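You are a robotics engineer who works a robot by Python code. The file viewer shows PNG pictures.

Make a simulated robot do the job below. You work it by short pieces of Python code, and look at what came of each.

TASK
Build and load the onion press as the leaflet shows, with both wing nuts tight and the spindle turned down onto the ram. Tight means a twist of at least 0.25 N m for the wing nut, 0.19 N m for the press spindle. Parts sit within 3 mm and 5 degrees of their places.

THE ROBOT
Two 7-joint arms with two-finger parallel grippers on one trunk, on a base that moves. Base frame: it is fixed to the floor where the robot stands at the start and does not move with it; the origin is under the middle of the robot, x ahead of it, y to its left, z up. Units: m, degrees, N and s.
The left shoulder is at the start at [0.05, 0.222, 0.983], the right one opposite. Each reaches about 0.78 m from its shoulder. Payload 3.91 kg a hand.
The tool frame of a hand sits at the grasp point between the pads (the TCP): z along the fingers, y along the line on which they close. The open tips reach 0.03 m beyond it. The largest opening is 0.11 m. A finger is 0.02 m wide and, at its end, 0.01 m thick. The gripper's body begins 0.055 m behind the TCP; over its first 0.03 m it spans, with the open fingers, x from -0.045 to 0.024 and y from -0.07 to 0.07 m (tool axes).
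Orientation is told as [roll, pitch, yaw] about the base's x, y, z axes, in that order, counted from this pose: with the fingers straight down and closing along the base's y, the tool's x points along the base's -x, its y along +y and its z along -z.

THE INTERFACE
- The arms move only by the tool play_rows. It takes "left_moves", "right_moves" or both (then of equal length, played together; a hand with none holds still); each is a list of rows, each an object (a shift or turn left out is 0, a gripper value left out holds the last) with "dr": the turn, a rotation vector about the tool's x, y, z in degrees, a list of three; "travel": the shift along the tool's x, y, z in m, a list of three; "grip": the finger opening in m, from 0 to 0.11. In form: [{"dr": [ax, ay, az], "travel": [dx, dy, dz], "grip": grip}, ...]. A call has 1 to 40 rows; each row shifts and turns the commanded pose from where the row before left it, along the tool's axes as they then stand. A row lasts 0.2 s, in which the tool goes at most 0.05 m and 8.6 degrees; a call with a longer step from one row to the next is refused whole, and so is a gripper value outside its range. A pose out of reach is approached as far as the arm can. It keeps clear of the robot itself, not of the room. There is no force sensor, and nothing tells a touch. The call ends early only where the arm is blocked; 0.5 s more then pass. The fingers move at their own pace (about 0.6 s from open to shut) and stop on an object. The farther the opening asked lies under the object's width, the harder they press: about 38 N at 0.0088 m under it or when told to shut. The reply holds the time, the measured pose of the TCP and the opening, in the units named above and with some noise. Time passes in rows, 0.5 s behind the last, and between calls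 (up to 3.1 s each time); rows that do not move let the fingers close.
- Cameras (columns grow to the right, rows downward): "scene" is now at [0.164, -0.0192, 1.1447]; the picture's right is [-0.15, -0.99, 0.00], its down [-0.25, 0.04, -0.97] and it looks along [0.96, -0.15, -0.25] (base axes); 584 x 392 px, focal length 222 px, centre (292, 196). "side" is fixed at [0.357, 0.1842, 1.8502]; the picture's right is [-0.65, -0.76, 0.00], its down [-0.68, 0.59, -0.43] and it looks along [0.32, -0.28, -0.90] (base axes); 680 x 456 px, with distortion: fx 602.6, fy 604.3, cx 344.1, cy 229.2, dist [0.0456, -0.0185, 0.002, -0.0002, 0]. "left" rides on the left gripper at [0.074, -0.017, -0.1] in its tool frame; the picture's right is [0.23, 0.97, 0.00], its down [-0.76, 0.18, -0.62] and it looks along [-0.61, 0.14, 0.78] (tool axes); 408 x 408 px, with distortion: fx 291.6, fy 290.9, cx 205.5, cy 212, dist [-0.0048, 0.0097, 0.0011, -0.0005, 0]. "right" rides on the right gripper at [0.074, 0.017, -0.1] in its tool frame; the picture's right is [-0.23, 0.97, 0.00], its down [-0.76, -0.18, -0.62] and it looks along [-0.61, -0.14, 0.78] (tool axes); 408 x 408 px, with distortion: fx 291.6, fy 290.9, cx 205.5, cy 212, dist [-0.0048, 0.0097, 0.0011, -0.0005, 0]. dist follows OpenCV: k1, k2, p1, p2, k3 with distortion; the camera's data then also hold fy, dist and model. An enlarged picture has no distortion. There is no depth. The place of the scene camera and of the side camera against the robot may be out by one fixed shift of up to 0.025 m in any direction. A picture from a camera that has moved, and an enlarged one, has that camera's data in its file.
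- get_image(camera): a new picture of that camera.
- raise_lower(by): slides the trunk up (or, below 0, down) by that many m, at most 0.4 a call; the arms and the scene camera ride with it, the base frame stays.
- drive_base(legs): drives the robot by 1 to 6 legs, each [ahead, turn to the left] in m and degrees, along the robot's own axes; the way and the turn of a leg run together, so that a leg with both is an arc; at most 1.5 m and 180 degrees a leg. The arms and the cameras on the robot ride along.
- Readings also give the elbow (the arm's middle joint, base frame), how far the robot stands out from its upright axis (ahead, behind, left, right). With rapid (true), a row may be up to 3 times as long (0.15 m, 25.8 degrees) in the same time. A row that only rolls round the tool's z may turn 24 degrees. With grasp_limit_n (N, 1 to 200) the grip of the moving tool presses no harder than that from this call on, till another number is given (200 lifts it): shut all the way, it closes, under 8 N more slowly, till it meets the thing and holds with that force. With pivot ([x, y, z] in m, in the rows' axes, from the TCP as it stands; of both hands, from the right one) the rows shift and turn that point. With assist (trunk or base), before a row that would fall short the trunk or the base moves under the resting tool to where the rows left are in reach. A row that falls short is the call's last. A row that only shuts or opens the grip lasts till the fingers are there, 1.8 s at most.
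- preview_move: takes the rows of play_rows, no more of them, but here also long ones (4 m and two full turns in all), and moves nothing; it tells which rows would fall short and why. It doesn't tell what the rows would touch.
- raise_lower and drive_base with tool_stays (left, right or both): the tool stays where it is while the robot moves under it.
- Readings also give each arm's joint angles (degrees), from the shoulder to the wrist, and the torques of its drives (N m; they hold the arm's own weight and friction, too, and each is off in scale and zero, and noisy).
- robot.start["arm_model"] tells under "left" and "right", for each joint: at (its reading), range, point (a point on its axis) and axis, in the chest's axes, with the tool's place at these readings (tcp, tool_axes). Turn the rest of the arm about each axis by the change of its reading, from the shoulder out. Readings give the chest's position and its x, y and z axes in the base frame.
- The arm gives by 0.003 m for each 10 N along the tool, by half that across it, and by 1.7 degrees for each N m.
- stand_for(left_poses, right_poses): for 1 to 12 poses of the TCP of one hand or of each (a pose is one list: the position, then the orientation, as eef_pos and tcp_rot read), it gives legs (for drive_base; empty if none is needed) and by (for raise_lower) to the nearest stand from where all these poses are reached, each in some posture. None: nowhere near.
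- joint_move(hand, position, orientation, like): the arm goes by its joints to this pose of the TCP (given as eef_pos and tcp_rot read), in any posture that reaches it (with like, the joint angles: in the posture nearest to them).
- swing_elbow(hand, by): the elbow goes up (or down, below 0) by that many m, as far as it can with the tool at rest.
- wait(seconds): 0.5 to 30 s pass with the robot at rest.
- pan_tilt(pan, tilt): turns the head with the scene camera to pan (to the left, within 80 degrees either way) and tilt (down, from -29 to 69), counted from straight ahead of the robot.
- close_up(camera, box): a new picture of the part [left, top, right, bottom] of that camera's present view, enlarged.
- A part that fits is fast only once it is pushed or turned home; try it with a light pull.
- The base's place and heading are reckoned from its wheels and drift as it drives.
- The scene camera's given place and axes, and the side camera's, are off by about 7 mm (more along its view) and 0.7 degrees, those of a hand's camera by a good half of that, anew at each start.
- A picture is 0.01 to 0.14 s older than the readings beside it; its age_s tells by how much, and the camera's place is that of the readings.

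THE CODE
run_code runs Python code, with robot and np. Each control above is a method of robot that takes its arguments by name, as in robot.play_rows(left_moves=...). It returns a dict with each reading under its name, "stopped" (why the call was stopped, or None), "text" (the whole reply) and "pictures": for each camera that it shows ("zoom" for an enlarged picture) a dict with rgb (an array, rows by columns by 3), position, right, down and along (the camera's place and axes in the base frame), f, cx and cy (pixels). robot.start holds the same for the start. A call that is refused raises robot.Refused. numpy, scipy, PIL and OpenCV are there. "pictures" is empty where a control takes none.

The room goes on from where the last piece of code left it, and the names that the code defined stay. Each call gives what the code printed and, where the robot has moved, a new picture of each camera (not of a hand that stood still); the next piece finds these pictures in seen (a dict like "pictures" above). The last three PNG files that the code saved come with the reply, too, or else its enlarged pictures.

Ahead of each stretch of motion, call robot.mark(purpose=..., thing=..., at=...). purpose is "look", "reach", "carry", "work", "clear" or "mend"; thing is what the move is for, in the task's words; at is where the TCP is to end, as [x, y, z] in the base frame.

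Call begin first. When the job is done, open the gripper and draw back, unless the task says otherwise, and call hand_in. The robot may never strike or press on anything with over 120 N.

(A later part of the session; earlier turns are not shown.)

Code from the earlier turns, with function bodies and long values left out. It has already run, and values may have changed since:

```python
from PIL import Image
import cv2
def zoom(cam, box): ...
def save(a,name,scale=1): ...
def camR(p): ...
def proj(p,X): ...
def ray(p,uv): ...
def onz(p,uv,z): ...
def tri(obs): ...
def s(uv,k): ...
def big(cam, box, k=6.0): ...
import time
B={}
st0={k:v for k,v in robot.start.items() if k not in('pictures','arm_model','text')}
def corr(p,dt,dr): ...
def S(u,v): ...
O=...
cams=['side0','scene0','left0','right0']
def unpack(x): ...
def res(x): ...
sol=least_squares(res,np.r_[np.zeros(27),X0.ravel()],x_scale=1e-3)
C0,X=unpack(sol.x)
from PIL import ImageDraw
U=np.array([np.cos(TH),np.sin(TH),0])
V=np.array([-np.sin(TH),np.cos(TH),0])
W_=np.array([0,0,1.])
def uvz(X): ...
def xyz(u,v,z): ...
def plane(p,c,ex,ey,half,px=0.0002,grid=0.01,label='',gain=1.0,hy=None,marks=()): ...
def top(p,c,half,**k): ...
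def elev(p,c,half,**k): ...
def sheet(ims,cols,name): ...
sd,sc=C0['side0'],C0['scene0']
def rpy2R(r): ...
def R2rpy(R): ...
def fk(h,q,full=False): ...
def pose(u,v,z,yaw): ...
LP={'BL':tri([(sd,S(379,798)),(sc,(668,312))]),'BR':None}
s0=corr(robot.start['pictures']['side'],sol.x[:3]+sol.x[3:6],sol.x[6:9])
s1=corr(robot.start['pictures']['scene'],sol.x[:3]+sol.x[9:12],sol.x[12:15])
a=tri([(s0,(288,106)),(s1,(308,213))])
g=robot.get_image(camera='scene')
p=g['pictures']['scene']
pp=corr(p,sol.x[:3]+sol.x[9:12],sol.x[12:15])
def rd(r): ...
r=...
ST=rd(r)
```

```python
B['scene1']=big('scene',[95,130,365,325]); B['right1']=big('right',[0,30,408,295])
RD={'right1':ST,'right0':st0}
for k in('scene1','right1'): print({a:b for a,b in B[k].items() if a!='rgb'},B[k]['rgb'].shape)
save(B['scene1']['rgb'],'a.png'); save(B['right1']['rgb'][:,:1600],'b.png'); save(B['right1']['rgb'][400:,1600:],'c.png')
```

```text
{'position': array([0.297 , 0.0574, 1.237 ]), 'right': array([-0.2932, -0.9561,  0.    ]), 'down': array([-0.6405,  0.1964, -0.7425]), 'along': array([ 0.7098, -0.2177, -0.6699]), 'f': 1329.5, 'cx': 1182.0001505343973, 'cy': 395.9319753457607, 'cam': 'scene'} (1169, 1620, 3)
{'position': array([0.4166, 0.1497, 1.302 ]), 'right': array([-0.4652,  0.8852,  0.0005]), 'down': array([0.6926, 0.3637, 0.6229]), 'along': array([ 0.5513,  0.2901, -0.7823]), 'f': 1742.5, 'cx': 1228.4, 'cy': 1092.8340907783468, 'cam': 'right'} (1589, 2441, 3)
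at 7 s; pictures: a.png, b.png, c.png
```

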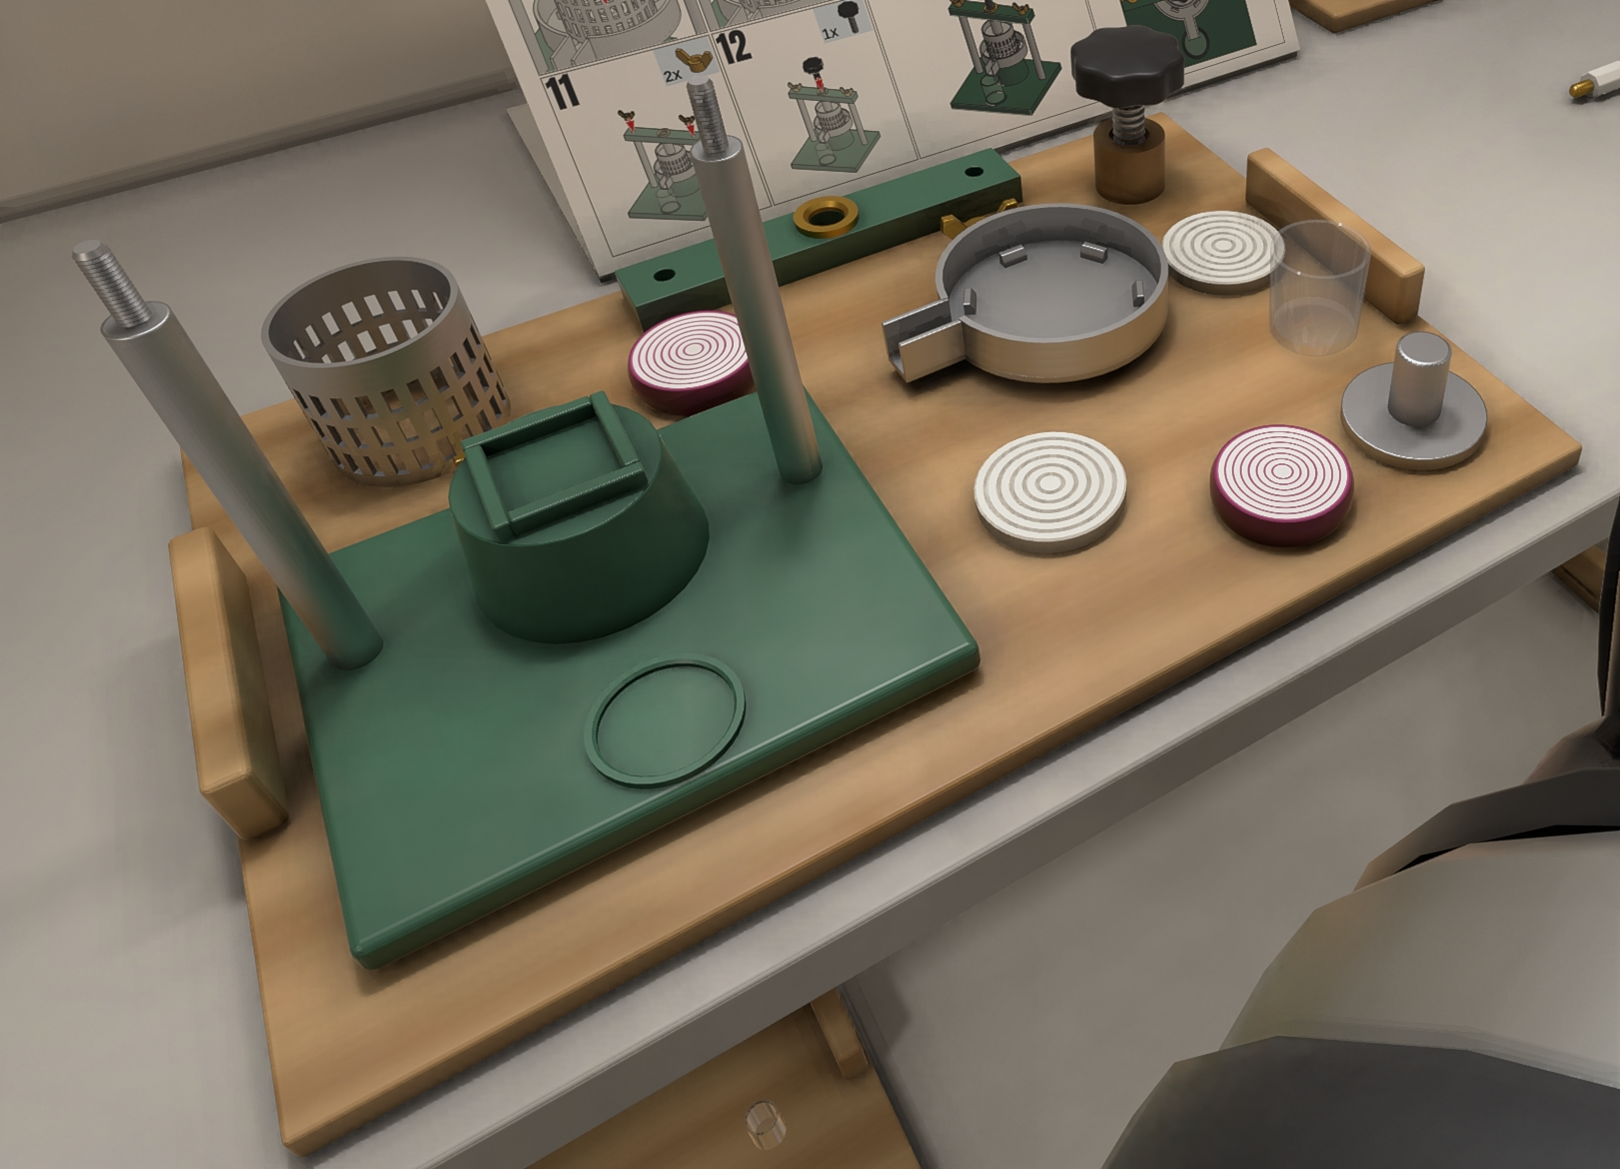

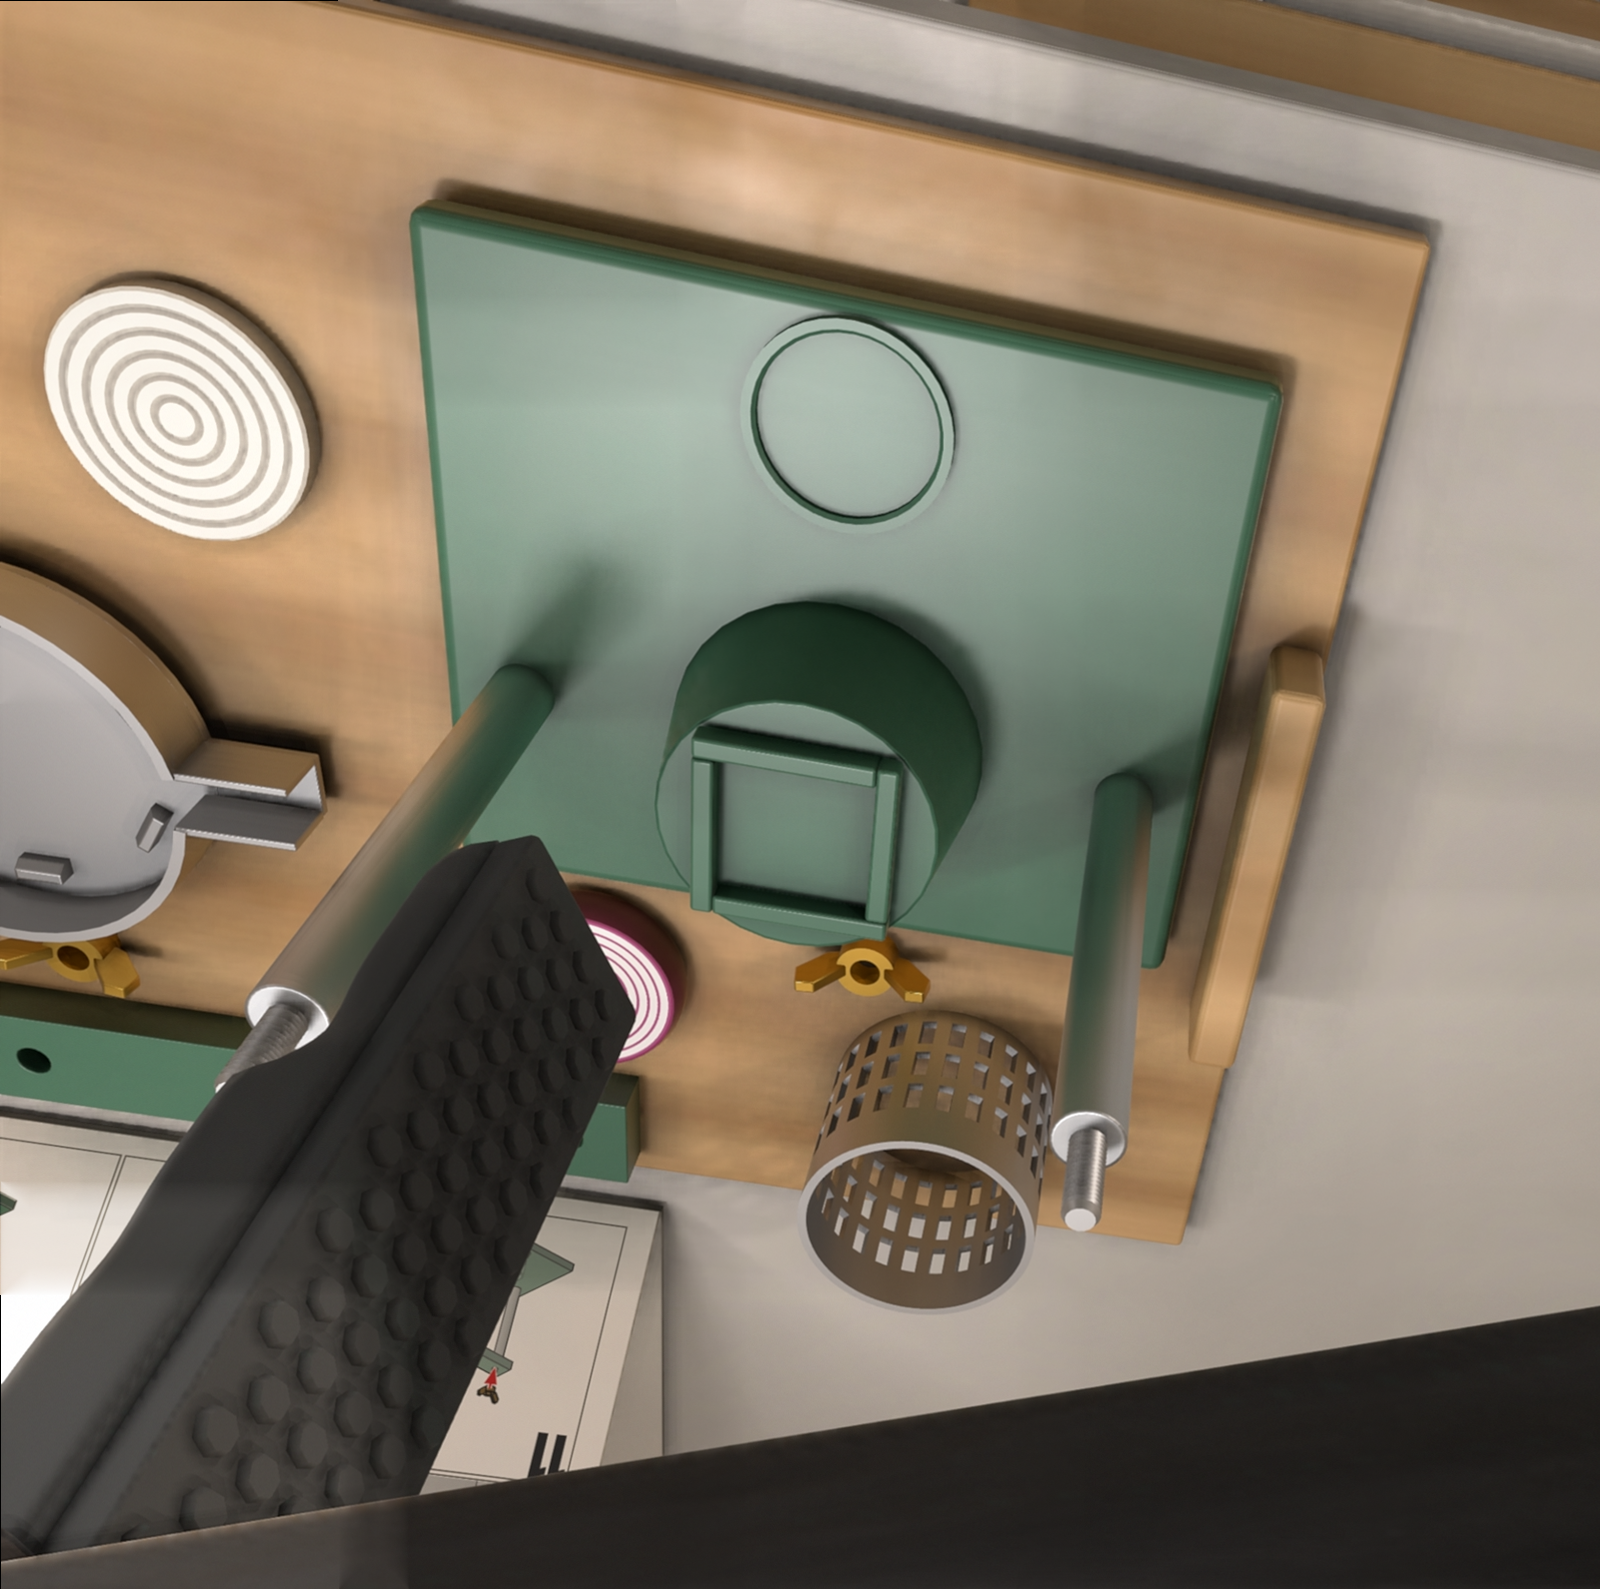

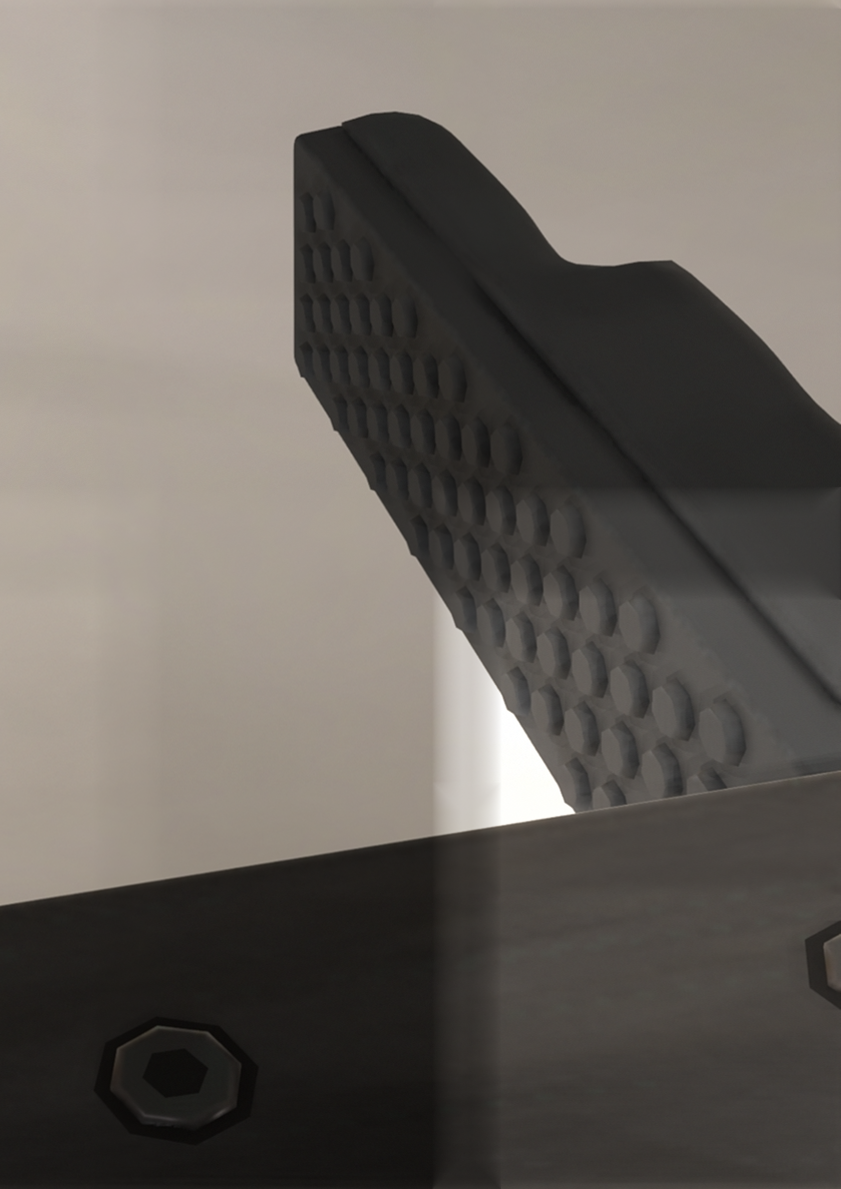

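```python
from scipy.ndimage import map_coordinates, gaussian_filter1d
RT=np.array([U,V,W_])   # base -> table
def toT(p):
    q=dict(p)
    for k in('position','right','down','along'): q[k]=RT@np.array(p[k])
    return q
ex_,ey_,ez_=np.eye(3)
def topT(p,c,half,**k): return plane(p,c,-ey_,ex_,half,**k)
IM={k:toT(v) for k,v in B.items() if k in('side0','scene0','left0','right0','scene1','right1')}
P={}   # parameters
def cam(k,P): c=P['c_'+k]; return corr(IM[k],c[:3],c[3:])
def circ(c,r,n=48,a0=0,a1=360,R=None):
    a=np.radians(a0+(np.arange(n)+.5)*(a1-a0)/n); d=np.c_[np.cos(a),np.sin(a),0*a]; t=np.c_[-np.sin(a),np.cos(a),0*a]
    if R is not None: d=d@R.T; t=t@R.T
    return np.array(c)+r*d,t,d
def line(a,b,out,n=20):
    a=np.array(a,float);b=np.array(b,float); s_=(np.arange(n)+.5)/n; t=(b-a)/np.linalg.norm(b-a)
    return a+s_[:,None]*(b-a),np.tile(t,(n,1)),np.tile(np.array(out,float),(n,1))
def sil(a,b,r,cp,n=12):
    a=np.array(a,float);b=np.array(b,float); t=(b-a)/np.linalg.norm(b-a); w=cp-a; w=w-t*(w@t); D=np.linalg.norm(w); w/=D; s_=np.cross(t,w); ca=r/D; sa=np.sqrt(1-ca*ca)
    L=[line(a+r*(ca*w+g*sa*s_),b+r*(ca*w+g*sa*s_),g*s_,n) for g in(1,-1)]
    return tuple(np.vstack([l[i] for l in L]) for i in range(3))
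def visible(p,X):
    return ((X-p['position'])@p['along'])>0.02
def find_edges(p,X,T,D,mode,L,thr=2.0,sig=1.0):
    uv=proj(p,X); t=proj(p,X+1e-4*T)-uv; t/=np.linalg.norm(t,axis=1)[:,None]; n=np.c_[-t[:,1],t[:,0]]
    n*=np.sign(((proj(p,X+1e-4*D)-uv)*n).sum(1))[:,None]
    s_=np.arange(-L-4,L+4.01,0.5); w=np.arange(-2,3)
    Q=uv[:,None,None,:]+s_[None,:,None,None]*n[:,None,None,:]+w[None,None,:,None]*t[:,None,None,:]
    H,W=p['rgb'].shape[:2]; ok=(uv[:,0]>L+12)&(uv[:,0]<W-L-12)&(uv[:,1]>L+12)&(uv[:,1]<H-L-12)&visible(p,X)
    if 'mask' in p:
        ii=np.clip(uv.round().astype(int),0,[W-1,H-1]); ok&=p['mask'][ii[:,1],ii[:,0]]==0
    I=cv2.remap(p['rgb'],Q[...,0].reshape(len(X),-1).astype(np.float32),Q[...,1].reshape(len(X),-1).astype(np.float32),cv2.INTER_LINEAR).reshape(len(X),len(s_),5,3).astype(float).mean(2)
    if mode=='dark':
        g=gaussian_filter1d(I.mean(2),2*max(sig,1.5),axis=1,order=2)*4*max(sig,1.5)
    else:
        G=gaussian_filter1d(I,2*sig,axis=1,order=1)*2
        g=np.sqrt((G**2).mean(2)) if mode=='e' else (G.mean(2) if mode=='+' else -G.mean(2))
    gw=g*np.exp(-0.5*(s_/(0.8*L))**2); gw[:,abs(s_)>L]=-1
    pk=np.zeros_like(g,bool); pk[:,1:-1]=(g[:,1:-1]>=g[:,:-2])&(g[:,1:-1]>g[:,2:]); gw[~pk]=-1
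    j=np.clip(gw.argmax(1),1,len(s_)-2); i=np.arange(len(X)); a,b,c=g[i,j-1],g[i,j],g[i,j+1]
    off=s_[j]+0.5*np.clip(0.5*(a-c)/np.minimum(a-2*b+c,-1e-6),-.5,.5); ok&=(gw[i,j]>0)&(b>thr)
    return ok,uv+off[:,None]*n,n
def solve(P,free,items,extra=None,Ls=(6,4,3),pts=(),verbose=False,fs=0.6):
    # items: (image key, curve fn(P,campos), mode, weight)
    sizes=[np.size(P[k]) for k in free]; idx=np.r_[0,np.cumsum(sizes)]
    def mk(x):
        Q=dict(P)
        for i,k in enumerate(free): Q[k]=x[idx[i]:idx[i+1]].copy() if np.ndim(P[k]) else float(x[idx[i]])
        return Q
    x=np.concatenate([np.ravel(P[k]) for k in free]).astype(float); keys=set(it[0] for it in items)|set(q[0] for q in pts)
    for L in Ls:
        Q=mk(x); Cs={k:cam(k,Q) for k in keys}; M=[]
        for k,fn,mode,w in items:
            X_,T_,D_=fn(Q,Cs[k]['position']); ok,e,n=find_edges(Cs[k],X_,T_,D_,mode,L) if L else (np.zeros(len(X_),bool),None,None)
            if ok.sum()>=3: M.append((k,fn,w,ok,e[ok],n[ok]))
        def rs(x,parts=False):
            Q=mk(x); Cs={k:cam(k,Q) for k in keys}; Rs={k:camR(c) for k,c in Cs.items()}; r=[]
            for k,fn,w,ok,e,n in M:
                c=Cs[k]; Y=(fn(Q,c['position'])[0][ok]-c['position'])@Rs[k].T; uv=Y[:,:2]/Y[:,2:]*c['f']+[c['cx'],c['cy']]; r.append(((uv-e)*n).sum(1))
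            if parts: return r
            o=[np.concatenate(r)*wts] if r else []
            for k,fn,uv,sg in pts: o.append((proj(Cs[k],fn(Q))[0]-uv)/sg)
            if extra: o.append(np.concatenate([np.ravel(a) for a in extra(Q)]))
            return np.concatenate(o)
        for it in range(4):
            if M:
                r=np.concatenate(rs(x,True)); sc_=max(fs,L*0.5/(1+it)**1.5)
                wts=np.concatenate([np.full(m[3].sum(),m[2]) for m in M])/np.sqrt(1+(r/sc_)**2)
            if it%2==0:
                r0=rs(x); J=np.stack([(rs(x+1e-6*np.eye(len(x))[i])-r0)/1e-6 for i in range(len(x))],1); w0=wts.copy() if M else None; J0=J
            else:
                r0=rs(x); J=J0.copy()
                if M: J[:len(wts)]*=(wts/w0)[:,None]
            x=x-np.linalg.solve(J.T@J+1e2*np.eye(len(x)),J.T@r0)
    Q=mk(x); cov=np.linalg.inv(J.T@J+1e2*np.eye(len(x))); sd_=np.sqrt(np.diag(cov))
    info={'sd':{k:sd_[idx[i]:idx[i+1]] for i,k in enumerate(free)},'M':M,'r':rs(x,True)}
    if verbose:
        for m,r in zip(M,info['r']): print(m[0],getattr(m[1],'nm',''),len(r),'inl %.2f'%np.mean(abs(r)<1),'med %.2f'%np.median(r))
    return Q,info
def overlay(k,P,fns,box=None,sc=1,gain=1.0,rad=0.9):
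    p=cam(k,P); a=p['rgb']
    if box is None: box=(0,0,a.shape[1],a.shape[0])
    l,t,r,b=[int(v) for v in box]; im=Image.fromarray(a).crop((l,t,r,b))
    if gain!=1: im=Image.fromarray(np.clip(255*(np.array(im)/255.)**(1/gain),0,255).astype(np.uint8))
    im=im.resize((int((r-l)*sc),int((b-t)*sc)),Image.BICUBIC); d=ImageDraw.Draw(im)
    for fn in fns:
        X_=fn(P,p['position'])[0] if callable(fn) else np.atleast_2d(fn)
        X_=X_[visible(p,X_)]
        if len(X_)==0: continue
        for x,y in (proj(p,X_)-[l,t]+.5)*sc-.5:
            if abs(x)<1e4 and abs(y)<1e4: d.ellipse([x-rad,y-rad,x+rad,y+rad],fill=(255,0,0) if callable(fn) else (0,255,255))
    return np.array(im)
# --- point stage with the new pictures
O2={n:dict(o) for n,o in O.items()}
for n,uv in {'matA':(1051,483),'onionB':(1282,471),'onionA':(694,349),'matB':(1223,244),'ramtop':(1423,349),'postL':(89,248),'postR':(702,84),'holeR':(974,172),'holeL':(664,275),'bush':(826,212),'ring':(666,717),'trayFR':(1580,447),'trayFL':(285,1141),'baseFR':(972,648),'baseFL':(360,949)}.items(): O2[n]['scene1']=uv
for n,uv in {'matA':(176,419),'postL':(1080,1219),'holeR':(33,1060),'ring':(847,424),'trayFL':(1427,244),'baseFR':(420,222),'baseFL':(1272,398)}.items(): O2[n]['right1']=uv
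for i,c in enumerate(cams): P['c_'+c]=np.r_[RT@(sol.x[3+6*i:6+6*i]+(sol.x[:3] if i<2 else 0)),RT@sol.x[6+6*i:9+6*i]]
P['c_scene1']=np.zeros(6); P['c_right1']=np.zeros(6)
for n in O2: P['x_'+n]=uvz(X[n])
pts=[(k,(lambda Q,n=n:Q['x_'+n]),np.array(uv),3 if 'base' in n or 'tray' in n else 1.2) for n in O2 for k,uv in O2[n].items()]
def ex(Q):
    o=[Q['c_right1'][:3]/0.003,Q['c_right1'][3:]/np.radians(.3),Q['c_right0'][:3]/0.006,Q['c_right0'][3:]/np.radians(.6),Q['c_left0'][:3]/0.006,Q['c_left0'][3:]/np.radians(.6),(Q['c_side0'][:3]-Q['c_scene0'][:3])/0.007]
    for a,b in[('matA','matB'),('onionA','onionB'),('postL','postR'),('holeL','holeR'),('trayFR','trayFL'),('baseFR','baseFL')]: o.append([(Q['x_'+a][2]-Q['x_'+b][2])/0.0003])
    return o
P,info=solve(P,[k for k in P],[],ex,Ls=(0,0,0),pts=pts)
for k in P: print(k,P[k]*1000)
print(max(np.abs(proj(cam(k,P),fn(P))[0]-uv).max() for k,fn,uv,sg in pts if sg<2))
```

```text
c_side0 [-9.0862 -8.4634 13.3134  1.6513  5.6165 -6.5608]
c_scene0 [-11.2091  -5.0559  16.0705  -3.0439   5.0409 -11.7859]
c_left0 [ 1.44   -0.832  -1.9568  5.1576 -2.5052 -8.1051]
c_right0 [-1.9856 -5.353   0.4547 -4.4837  1.7251 -5.3271]
c_scene1 [-6.8307 -5.9768 16.3179 -5.6237  6.8503  4.1436]
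c_right1 [ 0.1364  1.5463  0.3756 -3.4664 -1.1502  3.3104]
x_matA [ 619.8602 -198.3664  880.6959]
x_onionB [ 570.4911 -273.3885  886.8927]
x_onionA [ 767.1828 -108.4326  886.8484]
x_matB [ 711.7561 -345.3539  880.7785]
x_ramtop [ 575.4282 -345.8711  912.3602]
x_postL [ 673.5457   37.3905 1053.2929]
x_postR [ 672.0828 -119.1187 1053.0936]
x_holeR [ 823.4479 -270.6522  887.9278]
x_holeL [ 823.4126 -114.1851  887.9511]
x_bush [ 823.3057 -192.5235  892.3621]
x_ring [587.373  -40.2032 891.0217]
x_trayFR [ 525.5476 -394.1452  871.689 ]
x_trayFL [528.6149  84.2071 871.6956]
x_baseFR [ 562.5153 -135.3344  886.8815]
x_baseFL [563.6665  55.2246 886.8244]
1.2154434027604566
at 7 s; pictures: none, as the robot has not moved
```

```python
for n in('matA','matB','onionA','onionB'): P[n]=P['x_'+n][:2].copy()
P.update(z_mat=.8807,z_on=.8869,ram=P['x_ramtop'][:2].copy(),z_ramd=.8785,r_ram=.030,z_ramt=.9123,r_stem=.0107,
  r_mat=np.array([.0047,.0097,.0147,.0197,.0247,.0293]),r_on=np.array([.004,.007,.010,.013,.016,.019,.022]),
  press=np.array([.6728,-.0409,np.radians(-.53)]),half=.07825,z_stud=1.0532,z_sh=1.031,r_post=.008,r_stud=.0038,r_studtop=.003,
  d_ring=.0855,z_ring=.891,r_ring=np.array([.0218,.0248]),z_ped=.931,r_ped=.0335,z_base=.888,
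  bar=np.array([.8234,-.1924,0.]),z_bar=.888,z_bush=.8923,r_bush=np.array([.0106,.0151]),r_hole=.0044,w_bar=.016,l_bar=.094,z_tray=.872)
def t3(obs): return tri([(cam(k,P),uv) for k,uv in obs])
a=t3([('side0',S(1111,578)),('scene0',(1048,304)),('scene1',(1052,270))]); print(a); P['pan']=a[0][:2]; P['z_pan']=a[0][2]; P['r_pan']=np.array([.0487,.0513])
a=t3([('side0',S(305,1114)),('scene0',(445,265)),('scene1',(359,311)),('right1',(917,1228))]); print(a); P['basket']=a[0][:2]; P['z_bask']=a[0][2]; P['r_bask']=np.array([.0315,.034])
a=t3([('side0',S(1482,428)),('scene0',(1286,286)),('scene1',(1320,248))]); print(a); P['glass']=a[0][:2]; P['z_gl']=a[0][2]; P['r_gl']=.0212
a=t3([('side0',S(563,1181)),('right1',(864,970))]); print(a); P['nutA']=a[0][:2]; P['z_hub']=a[0][2]; P['r_hub']=np.array([.0043,.0086])
a=t3([('side0',S(925,493)),('right1',(72,959))]); print(a); P['nutB']=a[0][:2]
def nm(f,n): f.nm=n; return f
def pl(Q,key,du,dv,z):
    u,v,a=Q[key]; return np.array([u+du*np.cos(a)-dv*np.sin(a),v+du*np.sin(a)+dv*np.cos(a),z])
def gv(Q,k,i=None): return Q[k] if i is None else Q[k][i]
def C_(ck,zk,rk,i=None,n=40): return nm(lambda Q,cp: circ([*Q[ck][:2],Q[zk]],gv(Q,rk,i),n),f'{ck}:{rk}{i}')
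def CP(key,duf,dvf,zk,rk,i=None,n=40,tag=''): return nm(lambda Q,cp: circ(pl(Q,key,duf(Q),dvf(Q),Q[zk]),gv(Q,rk,i),n),f'{key}{tag}:{rk}{i}')
z0=lambda Q:0.
F={}
for m in('matA','matB'): F[m]=[(C_(m,'z_mat','r_mat',i,24),'dark',.7) for i in range(5)]
for m in('onionA','onionB'): F[m]=[(C_(m,'z_on','r_on',i,24),'dark',.7) for i in (1,3,4,5,6)]
F['ram']=[(C_('ram','z_ramd','r_ram'),'e',.5),(nm(lambda Q,cp:sil([*Q['ram'],Q['z_ramd']+.008],[*Q['ram'],Q['z_ramt']-.003],Q['r_stem'],cp,8),'stem'),'e',.7)]
F['pan']=[(C_('pan','z_pan','r_pan',0,60),'e',.7),(C_('pan','z_pan','r_pan',1,60),'e',.7)]
F['basket']=[(C_('basket','z_bask','r_bask',0),'+',1),(C_('basket','z_bask','r_bask',1),'e',1)]
F['glass']=[(C_('glass','z_gl','r_gl'),'-',.5)]
for m in('nutA','nutB'): F[m]=[(C_(m,'z_hub','r_hub',0,20),'+',1),(C_(m,'z_hub','r_hub',1,24),'-',1)]
F['bar']=[(CP('bar',z0,z0,'z_bush','r_bush',0,30),'+',1),(CP('bar',z0,z0,'z_bush','r_bush',1,30),'-',1)]+[(CP('bar',z0,lambda Q,g=g:g*Q['half'],'z_bar','r_hole',None,20,str(g)),'+',1) for g in(1,-1)]
F['bar']+=[(nm(lambda Q,cp,g=g:line(pl(Q,'bar',g*Q['w_bar'],-Q['l_bar'],Q['z_bar']),pl(Q,'bar',g*Q['w_bar'],Q['l_bar'],Q['z_bar']),[g,0,0],30),'barside'),'e',.7) for g in(1,-1)]
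F['bar']+=[(nm(lambda Q,cp,g=g:line(pl(Q,'bar',-Q['w_bar'],g*Q['l_bar'],Q['z_bar']),pl(Q,'bar',Q['w_bar'],g*Q['l_bar'],Q['z_bar']),[0,g,0],8),'barend'),'e',.7) for g in(1,-1)]
F['ring']=[(CP('press',lambda Q:-Q['d_ring'],z0,'z_ring','r_ring',0),'+',.7),(CP('press',lambda Q:-Q['d_ring'],z0,'z_ring','r_ring',1),'-',.7)]
F['ped']=[(CP('press',z0,z0,'z_ped','r_ped'),'-',.5)]
for nme,g in(('postL',1),('postR',-1)):
    F[nme]=[(nm(lambda Q,cp,g=g:sil(pl(Q,'press',0,g*Q['half'],Q['z_base']+.005),pl(Q,'press',0,g*Q['half'],Q['z_sh']-.003),Q['r_post'],cp,30),nme+'sil'),'e',1)]
    F[nme+'top']=[(CP('press',z0,lambda Q,g=g:g*Q['half'],'z_sh','r_shtop',None,24,nme),'-',.7),(CP('press',z0,lambda Q,g=g:g*Q['half'],'z_stud','r_studtop',None,16,nme),'-',.7),(nm(lambda Q,cp,g=g:sil(pl(Q,'press',0,g*Q['half'],Q['z_sh']+.002),pl(Q,'press',0,g*Q['half'],Q['z_stud']-.002),Q['r_stud'],cp,10),nme+'stud'),'e',.5)]
P['r_shtop']=.0077
allf=[f[0] for v in F.values() for f in v]
save(overlay('scene1',P,allf),'a.png'); save(overlay('right1',P,allf,(0,150,1400,1400)),'b.png'); save(overlay('side0',P,allf,(150,250,1900,1650)),'c.png')
```

```text
(array([ 0.7167, -0.2555,  0.8989]), [0.0002, 0.0005, 0.0006])
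(array([ 0.7975, -0.0011,  0.9339]), [0.0004, 0.0001, 0.0006, 0.0004])
(array([ 0.6444, -0.3472,  0.9186]), [0.0001, 0.0003, 0.0004])
(array([ 0.7477, -0.0282,  0.8809]), [0.0002, 0.0002])
(array([ 0.7858, -0.2542,  0.8836]), [0.0002, 0.0002])
at 7 s; pictures: a.png, b.png, c.png
```

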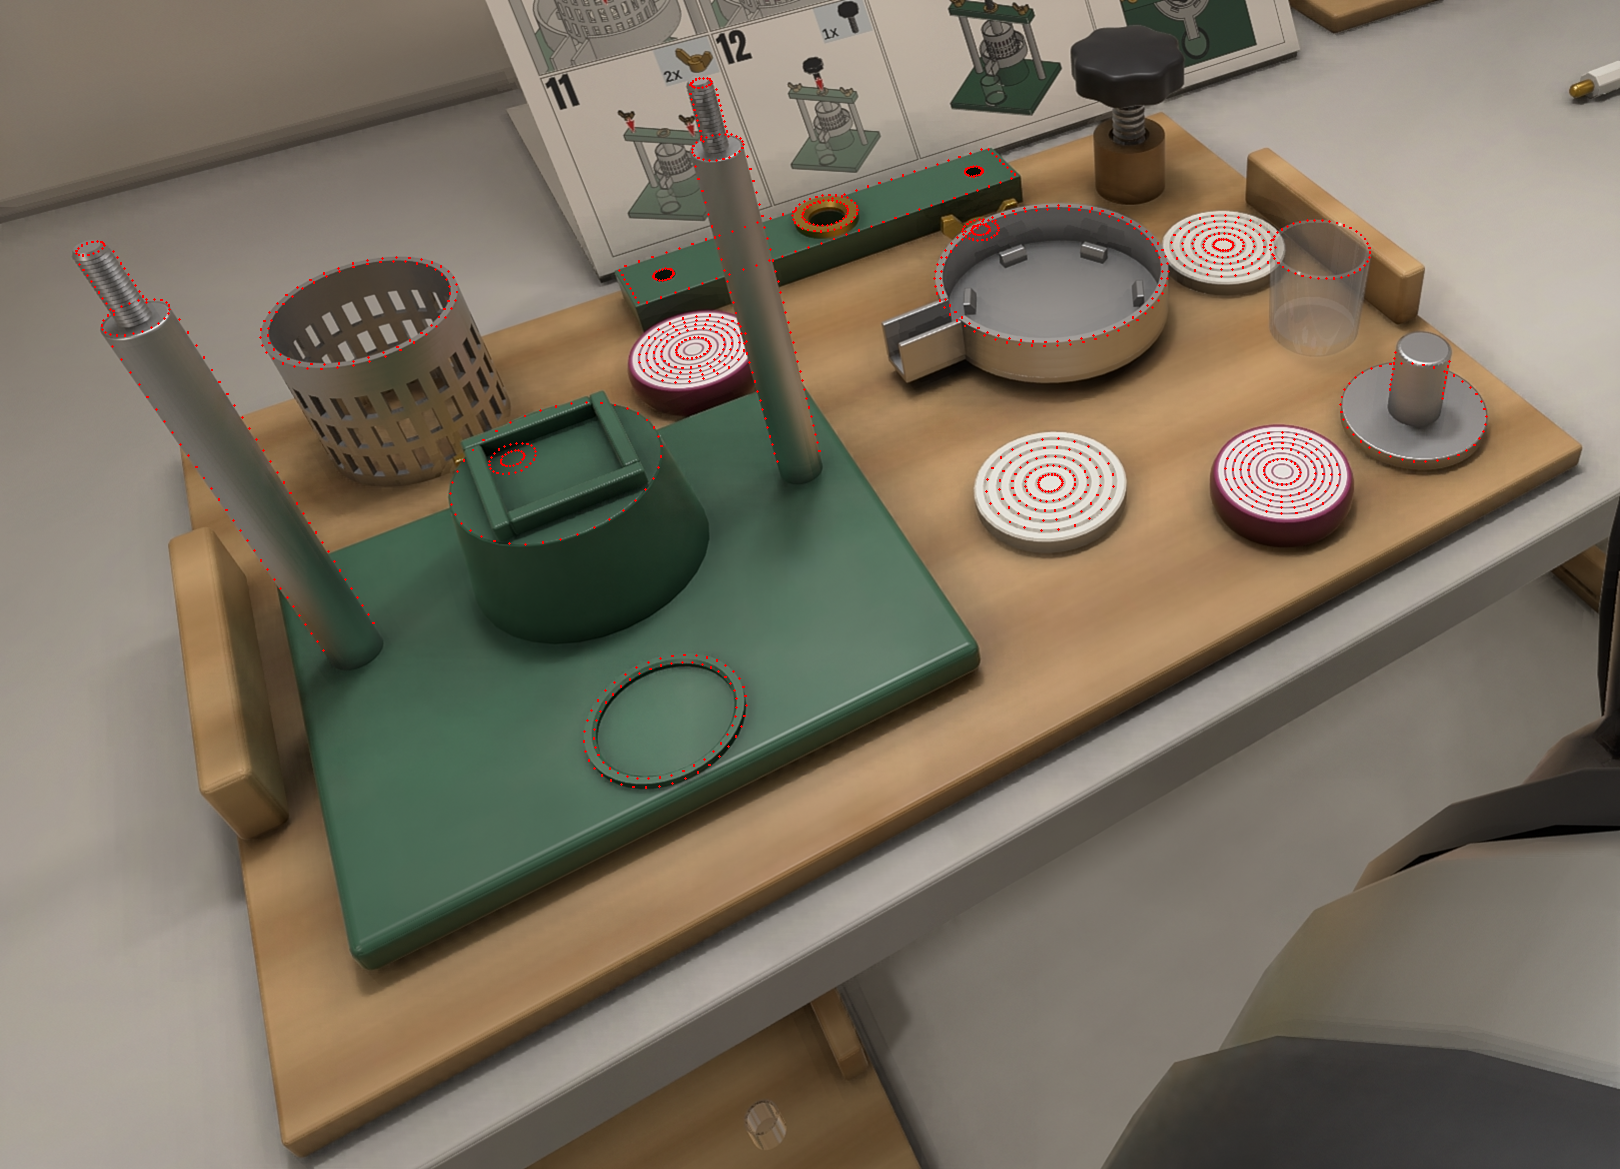

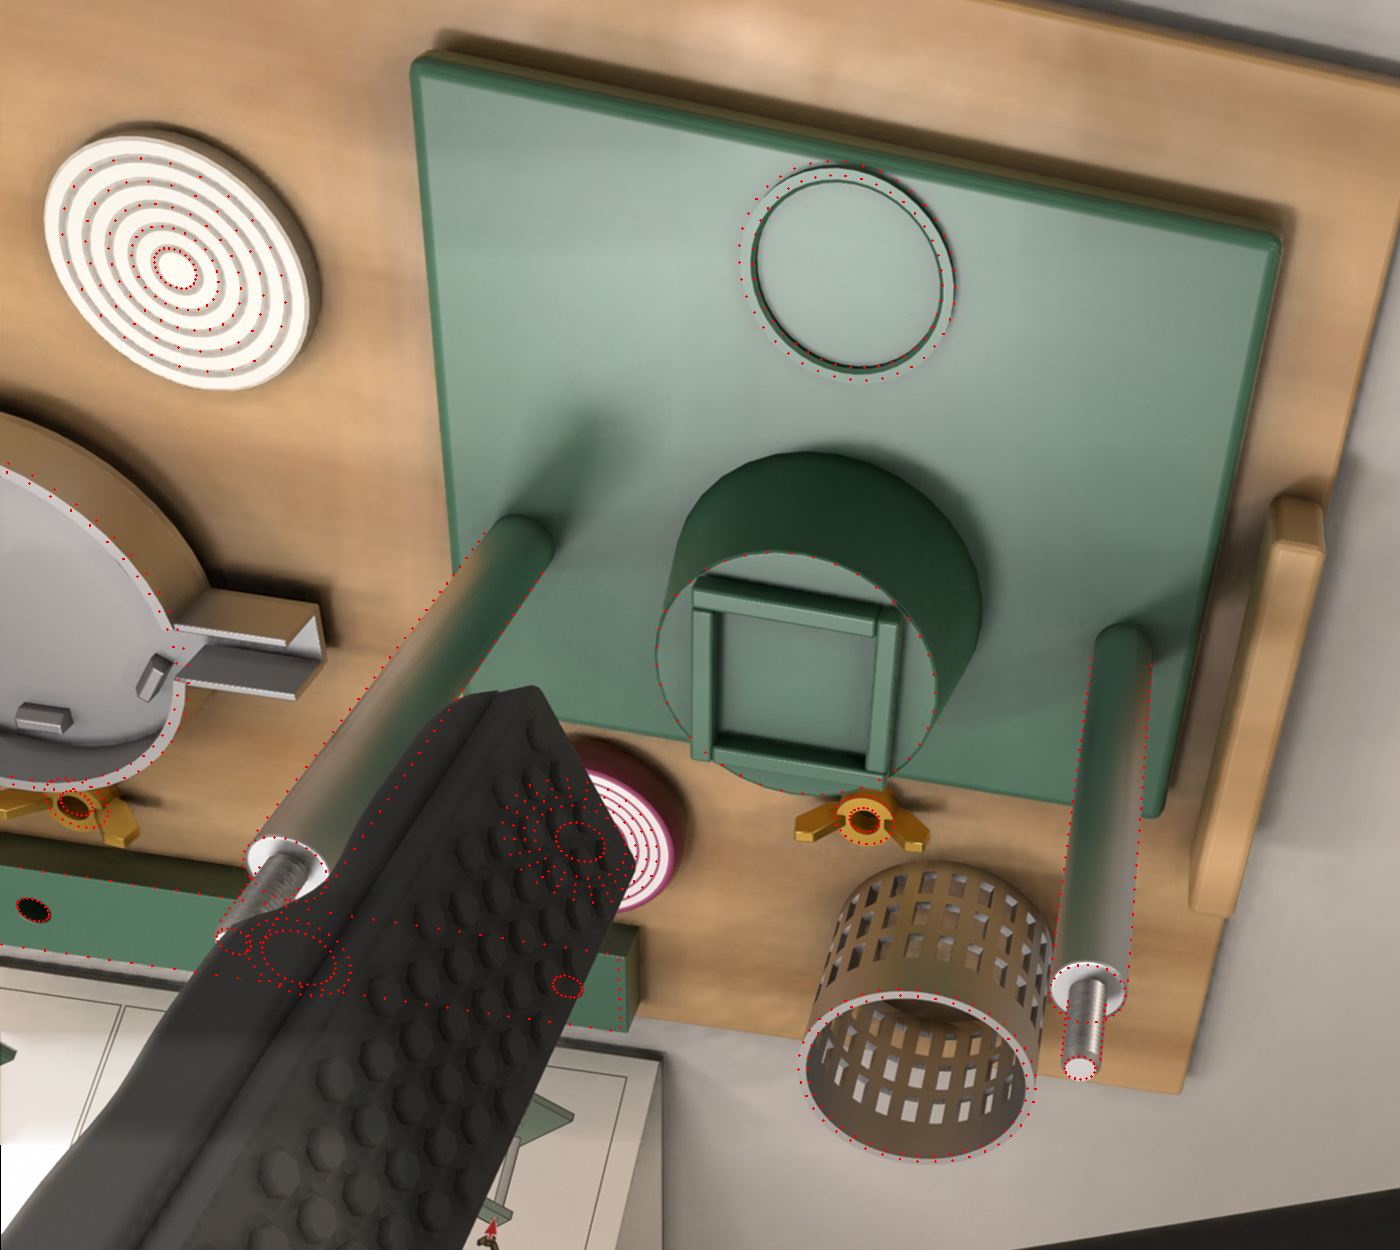

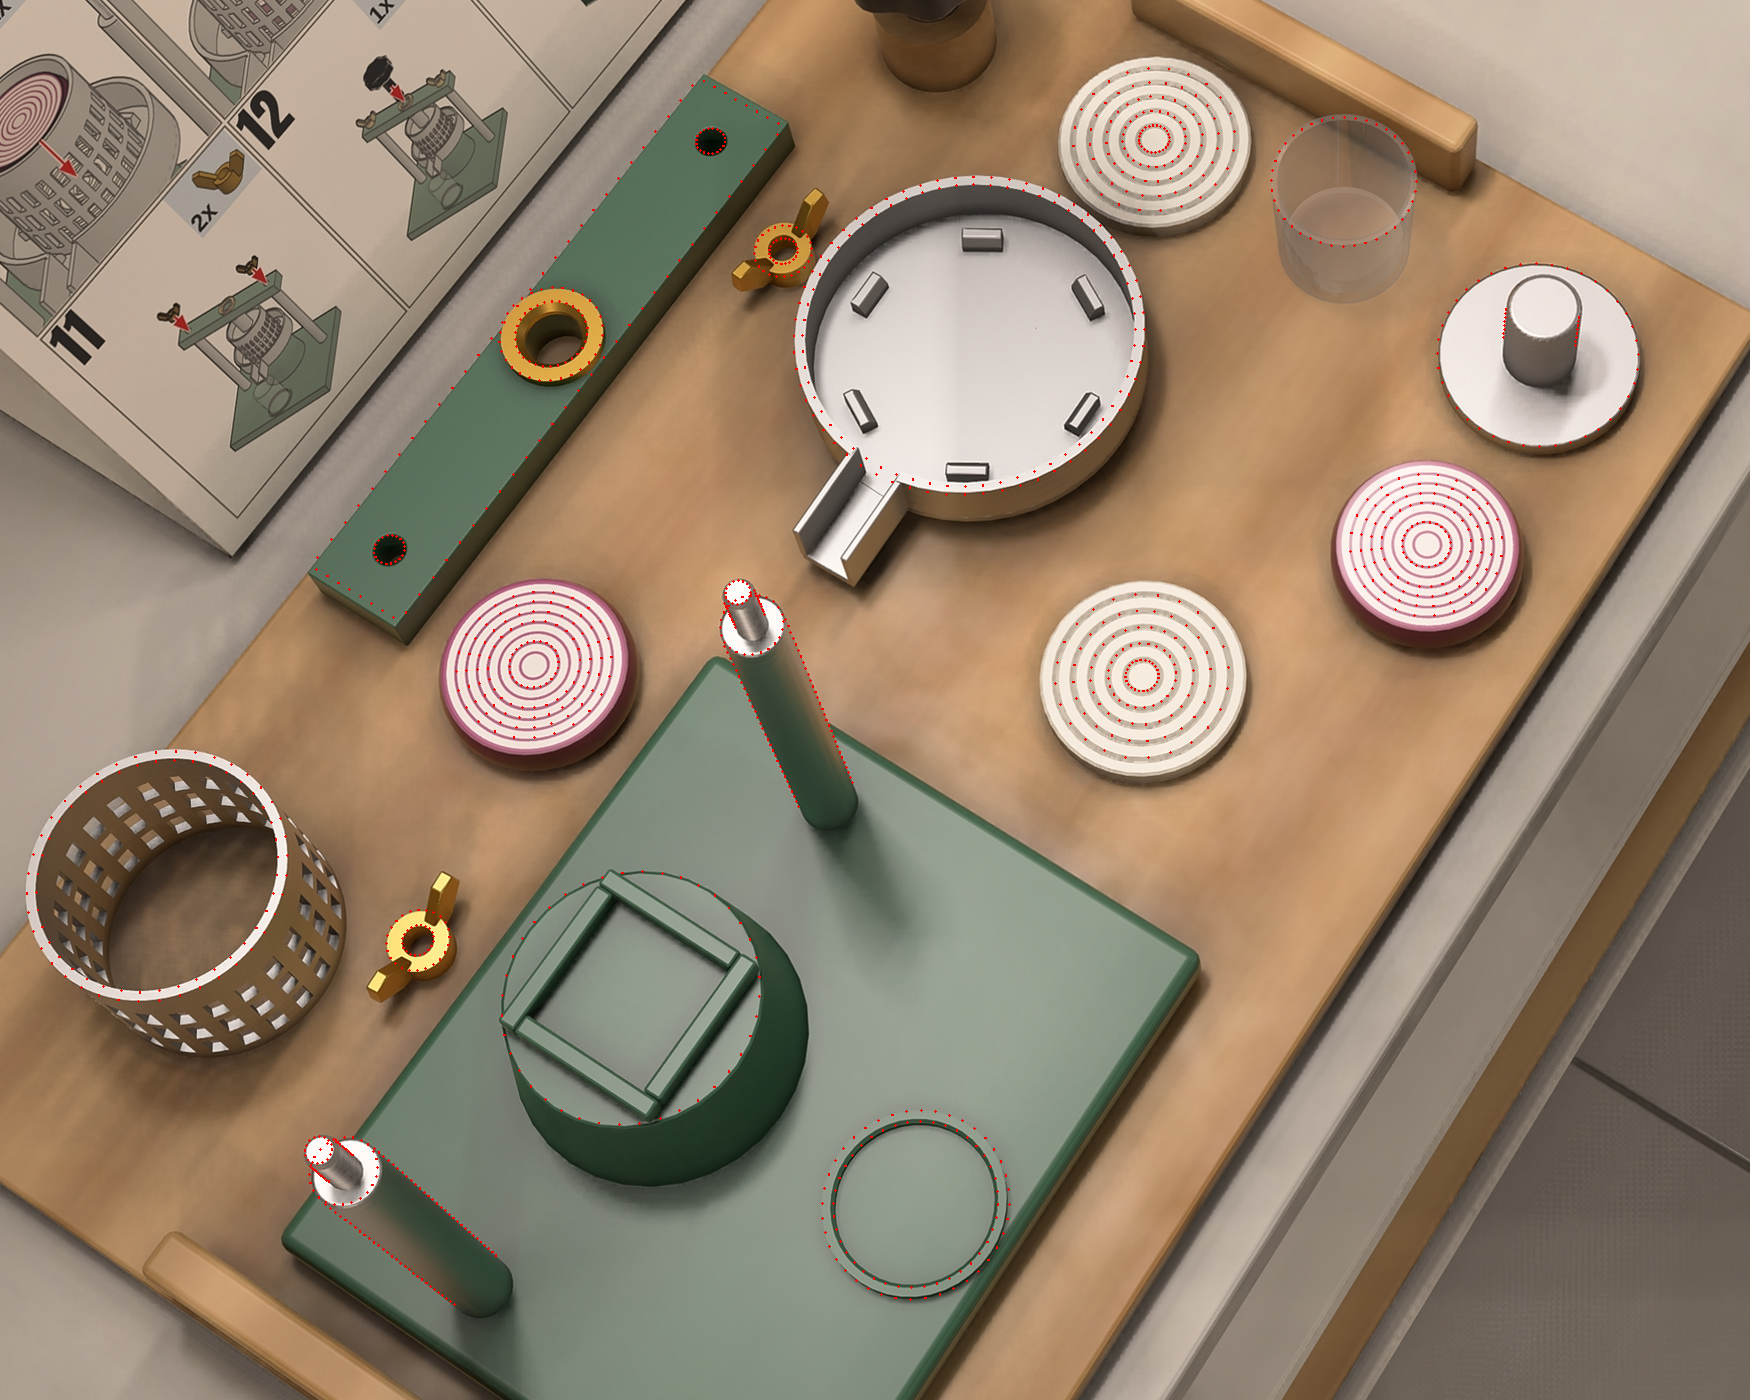

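```python
def handmask(p):
    a=p['rgb'].astype(int); m=((a.max(2)<95)&(a.max(2)-a.min(2)<12)).astype(np.uint8)
    m=cv2.morphologyEx(m,cv2.MORPH_OPEN,np.ones((25,25),np.uint8)); m=cv2.morphologyEx(m,cv2.MORPH_CLOSE,np.ones((25,25),np.uint8)); p['mask']=cv2.dilate(m,np.ones((17,17),np.uint8))
for k in('left0','right0','right1'): handmask(IM[k])
P.update(l_bar=.0955,w_bar=.0155,z_hub=.881,r_ring=np.array([.0212,.0243]),z_fr=.937,h_fr=np.array([.0192,.0232]))
P['nutB']=onz(cam('side0',P),S(925,493),.881)[:2]
def sq(i,half=.014):
    def f(Q,cp):
        h=Q['h_fr'][i]; z=Q['z_fr']; L=[line(pl(Q,'press',g*h,-half,z),pl(Q,'press',g*h,half,z),[g,0,0],8) for g in(1,-1)]+[line(pl(Q,'press',-half,g*h,z),pl(Q,'press',half,g*h,z),[0,g,0],8) for g in(1,-1)]
        return tuple(np.vstack([l[j] for l in L]) for j in range(3))
    return nm(f,'frame%d'%i)
F['frame']=[(sq(0),'+',.4),(sq(1),'-',.4)]
vis={'side0':list(F),'scene0':[k for k in F if 'nut' not in k],'scene1':[k for k in F if 'nut' not in k],'left0':['matA','ring','ped'],'right0':['matA','onionB','ram'],
 'right1':['matA','pan','basket','nutA','nutB','bar','ring','ped','postL','postLtop','postR','postRtop','frame']}
def items_for(vis): return [(k,f,m,w) for k in vis for n in vis[k] for f,m,w in F[n]]
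def ex(Q): return [Q['c_right1'][:3]/0.003,Q['c_right1'][3:]/np.radians(.3),Q['c_right0'][:3]/0.006,Q['c_right0'][3:]/np.radians(.6),Q['c_left0'][:3]/0.006,Q['c_left0'][3:]/np.radians(.6),(Q['c_side0'][:3]-Q['c_scene0'][:3])/0.007]
free=[k for k in P if not k.startswith('x_') and k not in('z_base','z_tray','z_ramt')]
t0=time.time(); P1,info=solve(P,free,items_for(vis),ex,Ls=(5,3,2.5)); print(time.time()-t0)
for k in free: print(k,np.round(np.array(P1[k])*1000,2))
for k in vis:
    r=np.concatenate([r for m,r in zip(info['M'],info['r']) if m[0]==k]); print(k,len(r),np.median(abs(r)).round(2))
allf=[f[0] for v in F.values() for f in v]
save(overlay('right1',P1,allf,(600,280,1250,1350),1.5),'a.png'); save(overlay('scene1',P1,allf,(50,50,850,850),2),'b.png')
# fingertips in the tool frame through the nominal mount
def tcpT(r,h='right'): return RT@np.array(r[h+'_eef_pos']), RT@rpy2R(r[h+'_tcp_rot'])
def to_tool(p,pos,R):
    q=dict(p); q['position']=R.T@(p['position']-pos)
    for k in('right','down','along'): q[k]=R.T@p[k]
    return q
q=to_tool(IM['right1'],*tcpT(ST)); print(q['position'],q['right'],q['down'],q['along'])
print(onz(q,[(538,836),(635,1017),(1895,535),(1896,360+400)],0.03))
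```

```text
12.709709405899048
c_side0 [-10.14  -7.23  11.67  -0.04   4.31  -6.49]
c_scene0 [-12.64  -5.79  14.38  -3.14   3.51 -10.87]
c_left0 [ 1.84 -0.32 -1.46  4.8   0.72 -8.09]
c_right0 [-1.1  -5.38  0.53 -0.73  3.33 -9.85]
c_scene1 [-7.94 -7.14 14.65 -4.05  4.31  4.79]
c_right1 [-0.18  1.43  0.21 -4.05 -0.67  4.13]
matA [ 620.6  -198.73]
matB [ 712.67 -345.8 ]
onionA [ 767.48 -108.64]
onionB [ 570.75 -274.06]
z_mat 879.15
z_on 885.62
ram [ 575.46 -346.37]
z_ramd 877.85
r_ram 29.58
r_stem 10.98
r_mat [ 4.97  9.99 15.   19.99 24.99 29.3 ]
r_on [ 4.    6.95 10.   13.07 16.15 19.18 22.2 ]
press [672.4  -40.99  -5.74]
half 78.24
z_stud 1053.51
z_sh 1029.51
r_post 7.98
r_stud 3.89
r_studtop 2.95
d_ring 84.3
z_ring 890.59
r_ring [22.18 24.49]
z_ped 930.18
r_ped 33.37
bar [ 823.61 -192.78   -0.08]
z_bar 887.19
z_bush 891.44
r_bush [10.52 15.04]
r_hole 4.72
w_bar 15.92
l_bar 96.07
pan [ 716.85 -256.05]
z_pan 899.53
r_pan [48.01 51.11]
basket [797.92  -1.61]
z_bask 933.68
r_bask [31.52 34.1 ]
glass [ 645.58 -348.73]
z_gl 916.59
r_gl 21.57
nutA [747.22 -28.15]
z_hub 881.66
r_hub [4.31 8.53]
nutB [ 786.49 -255.03]
r_shtop 7.47
z_fr 937.07
h_fr [19.39 23.31]
side0 1438 0.13
scene0 1179 0.2
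scene1 1292 0.15
left0 201 0.14
right0 292 0.09
right1 723 0.21
[ 0.072   0.0165 -0.0992] [-0.228   0.9737  0.0012] [-0.7616 -0.1775 -0.6232] [-0.6066 -0.1431  0.7821]
[[ 0.0122 -0.0578  0.03  ]
 [-0.0072 -0.0581  0.03  ]
 [ 0.0128  0.0542  0.03  ]
 [-0.0066  0.0543  0.03  ]]
at 7 s; pictures: a.png, b.png
```

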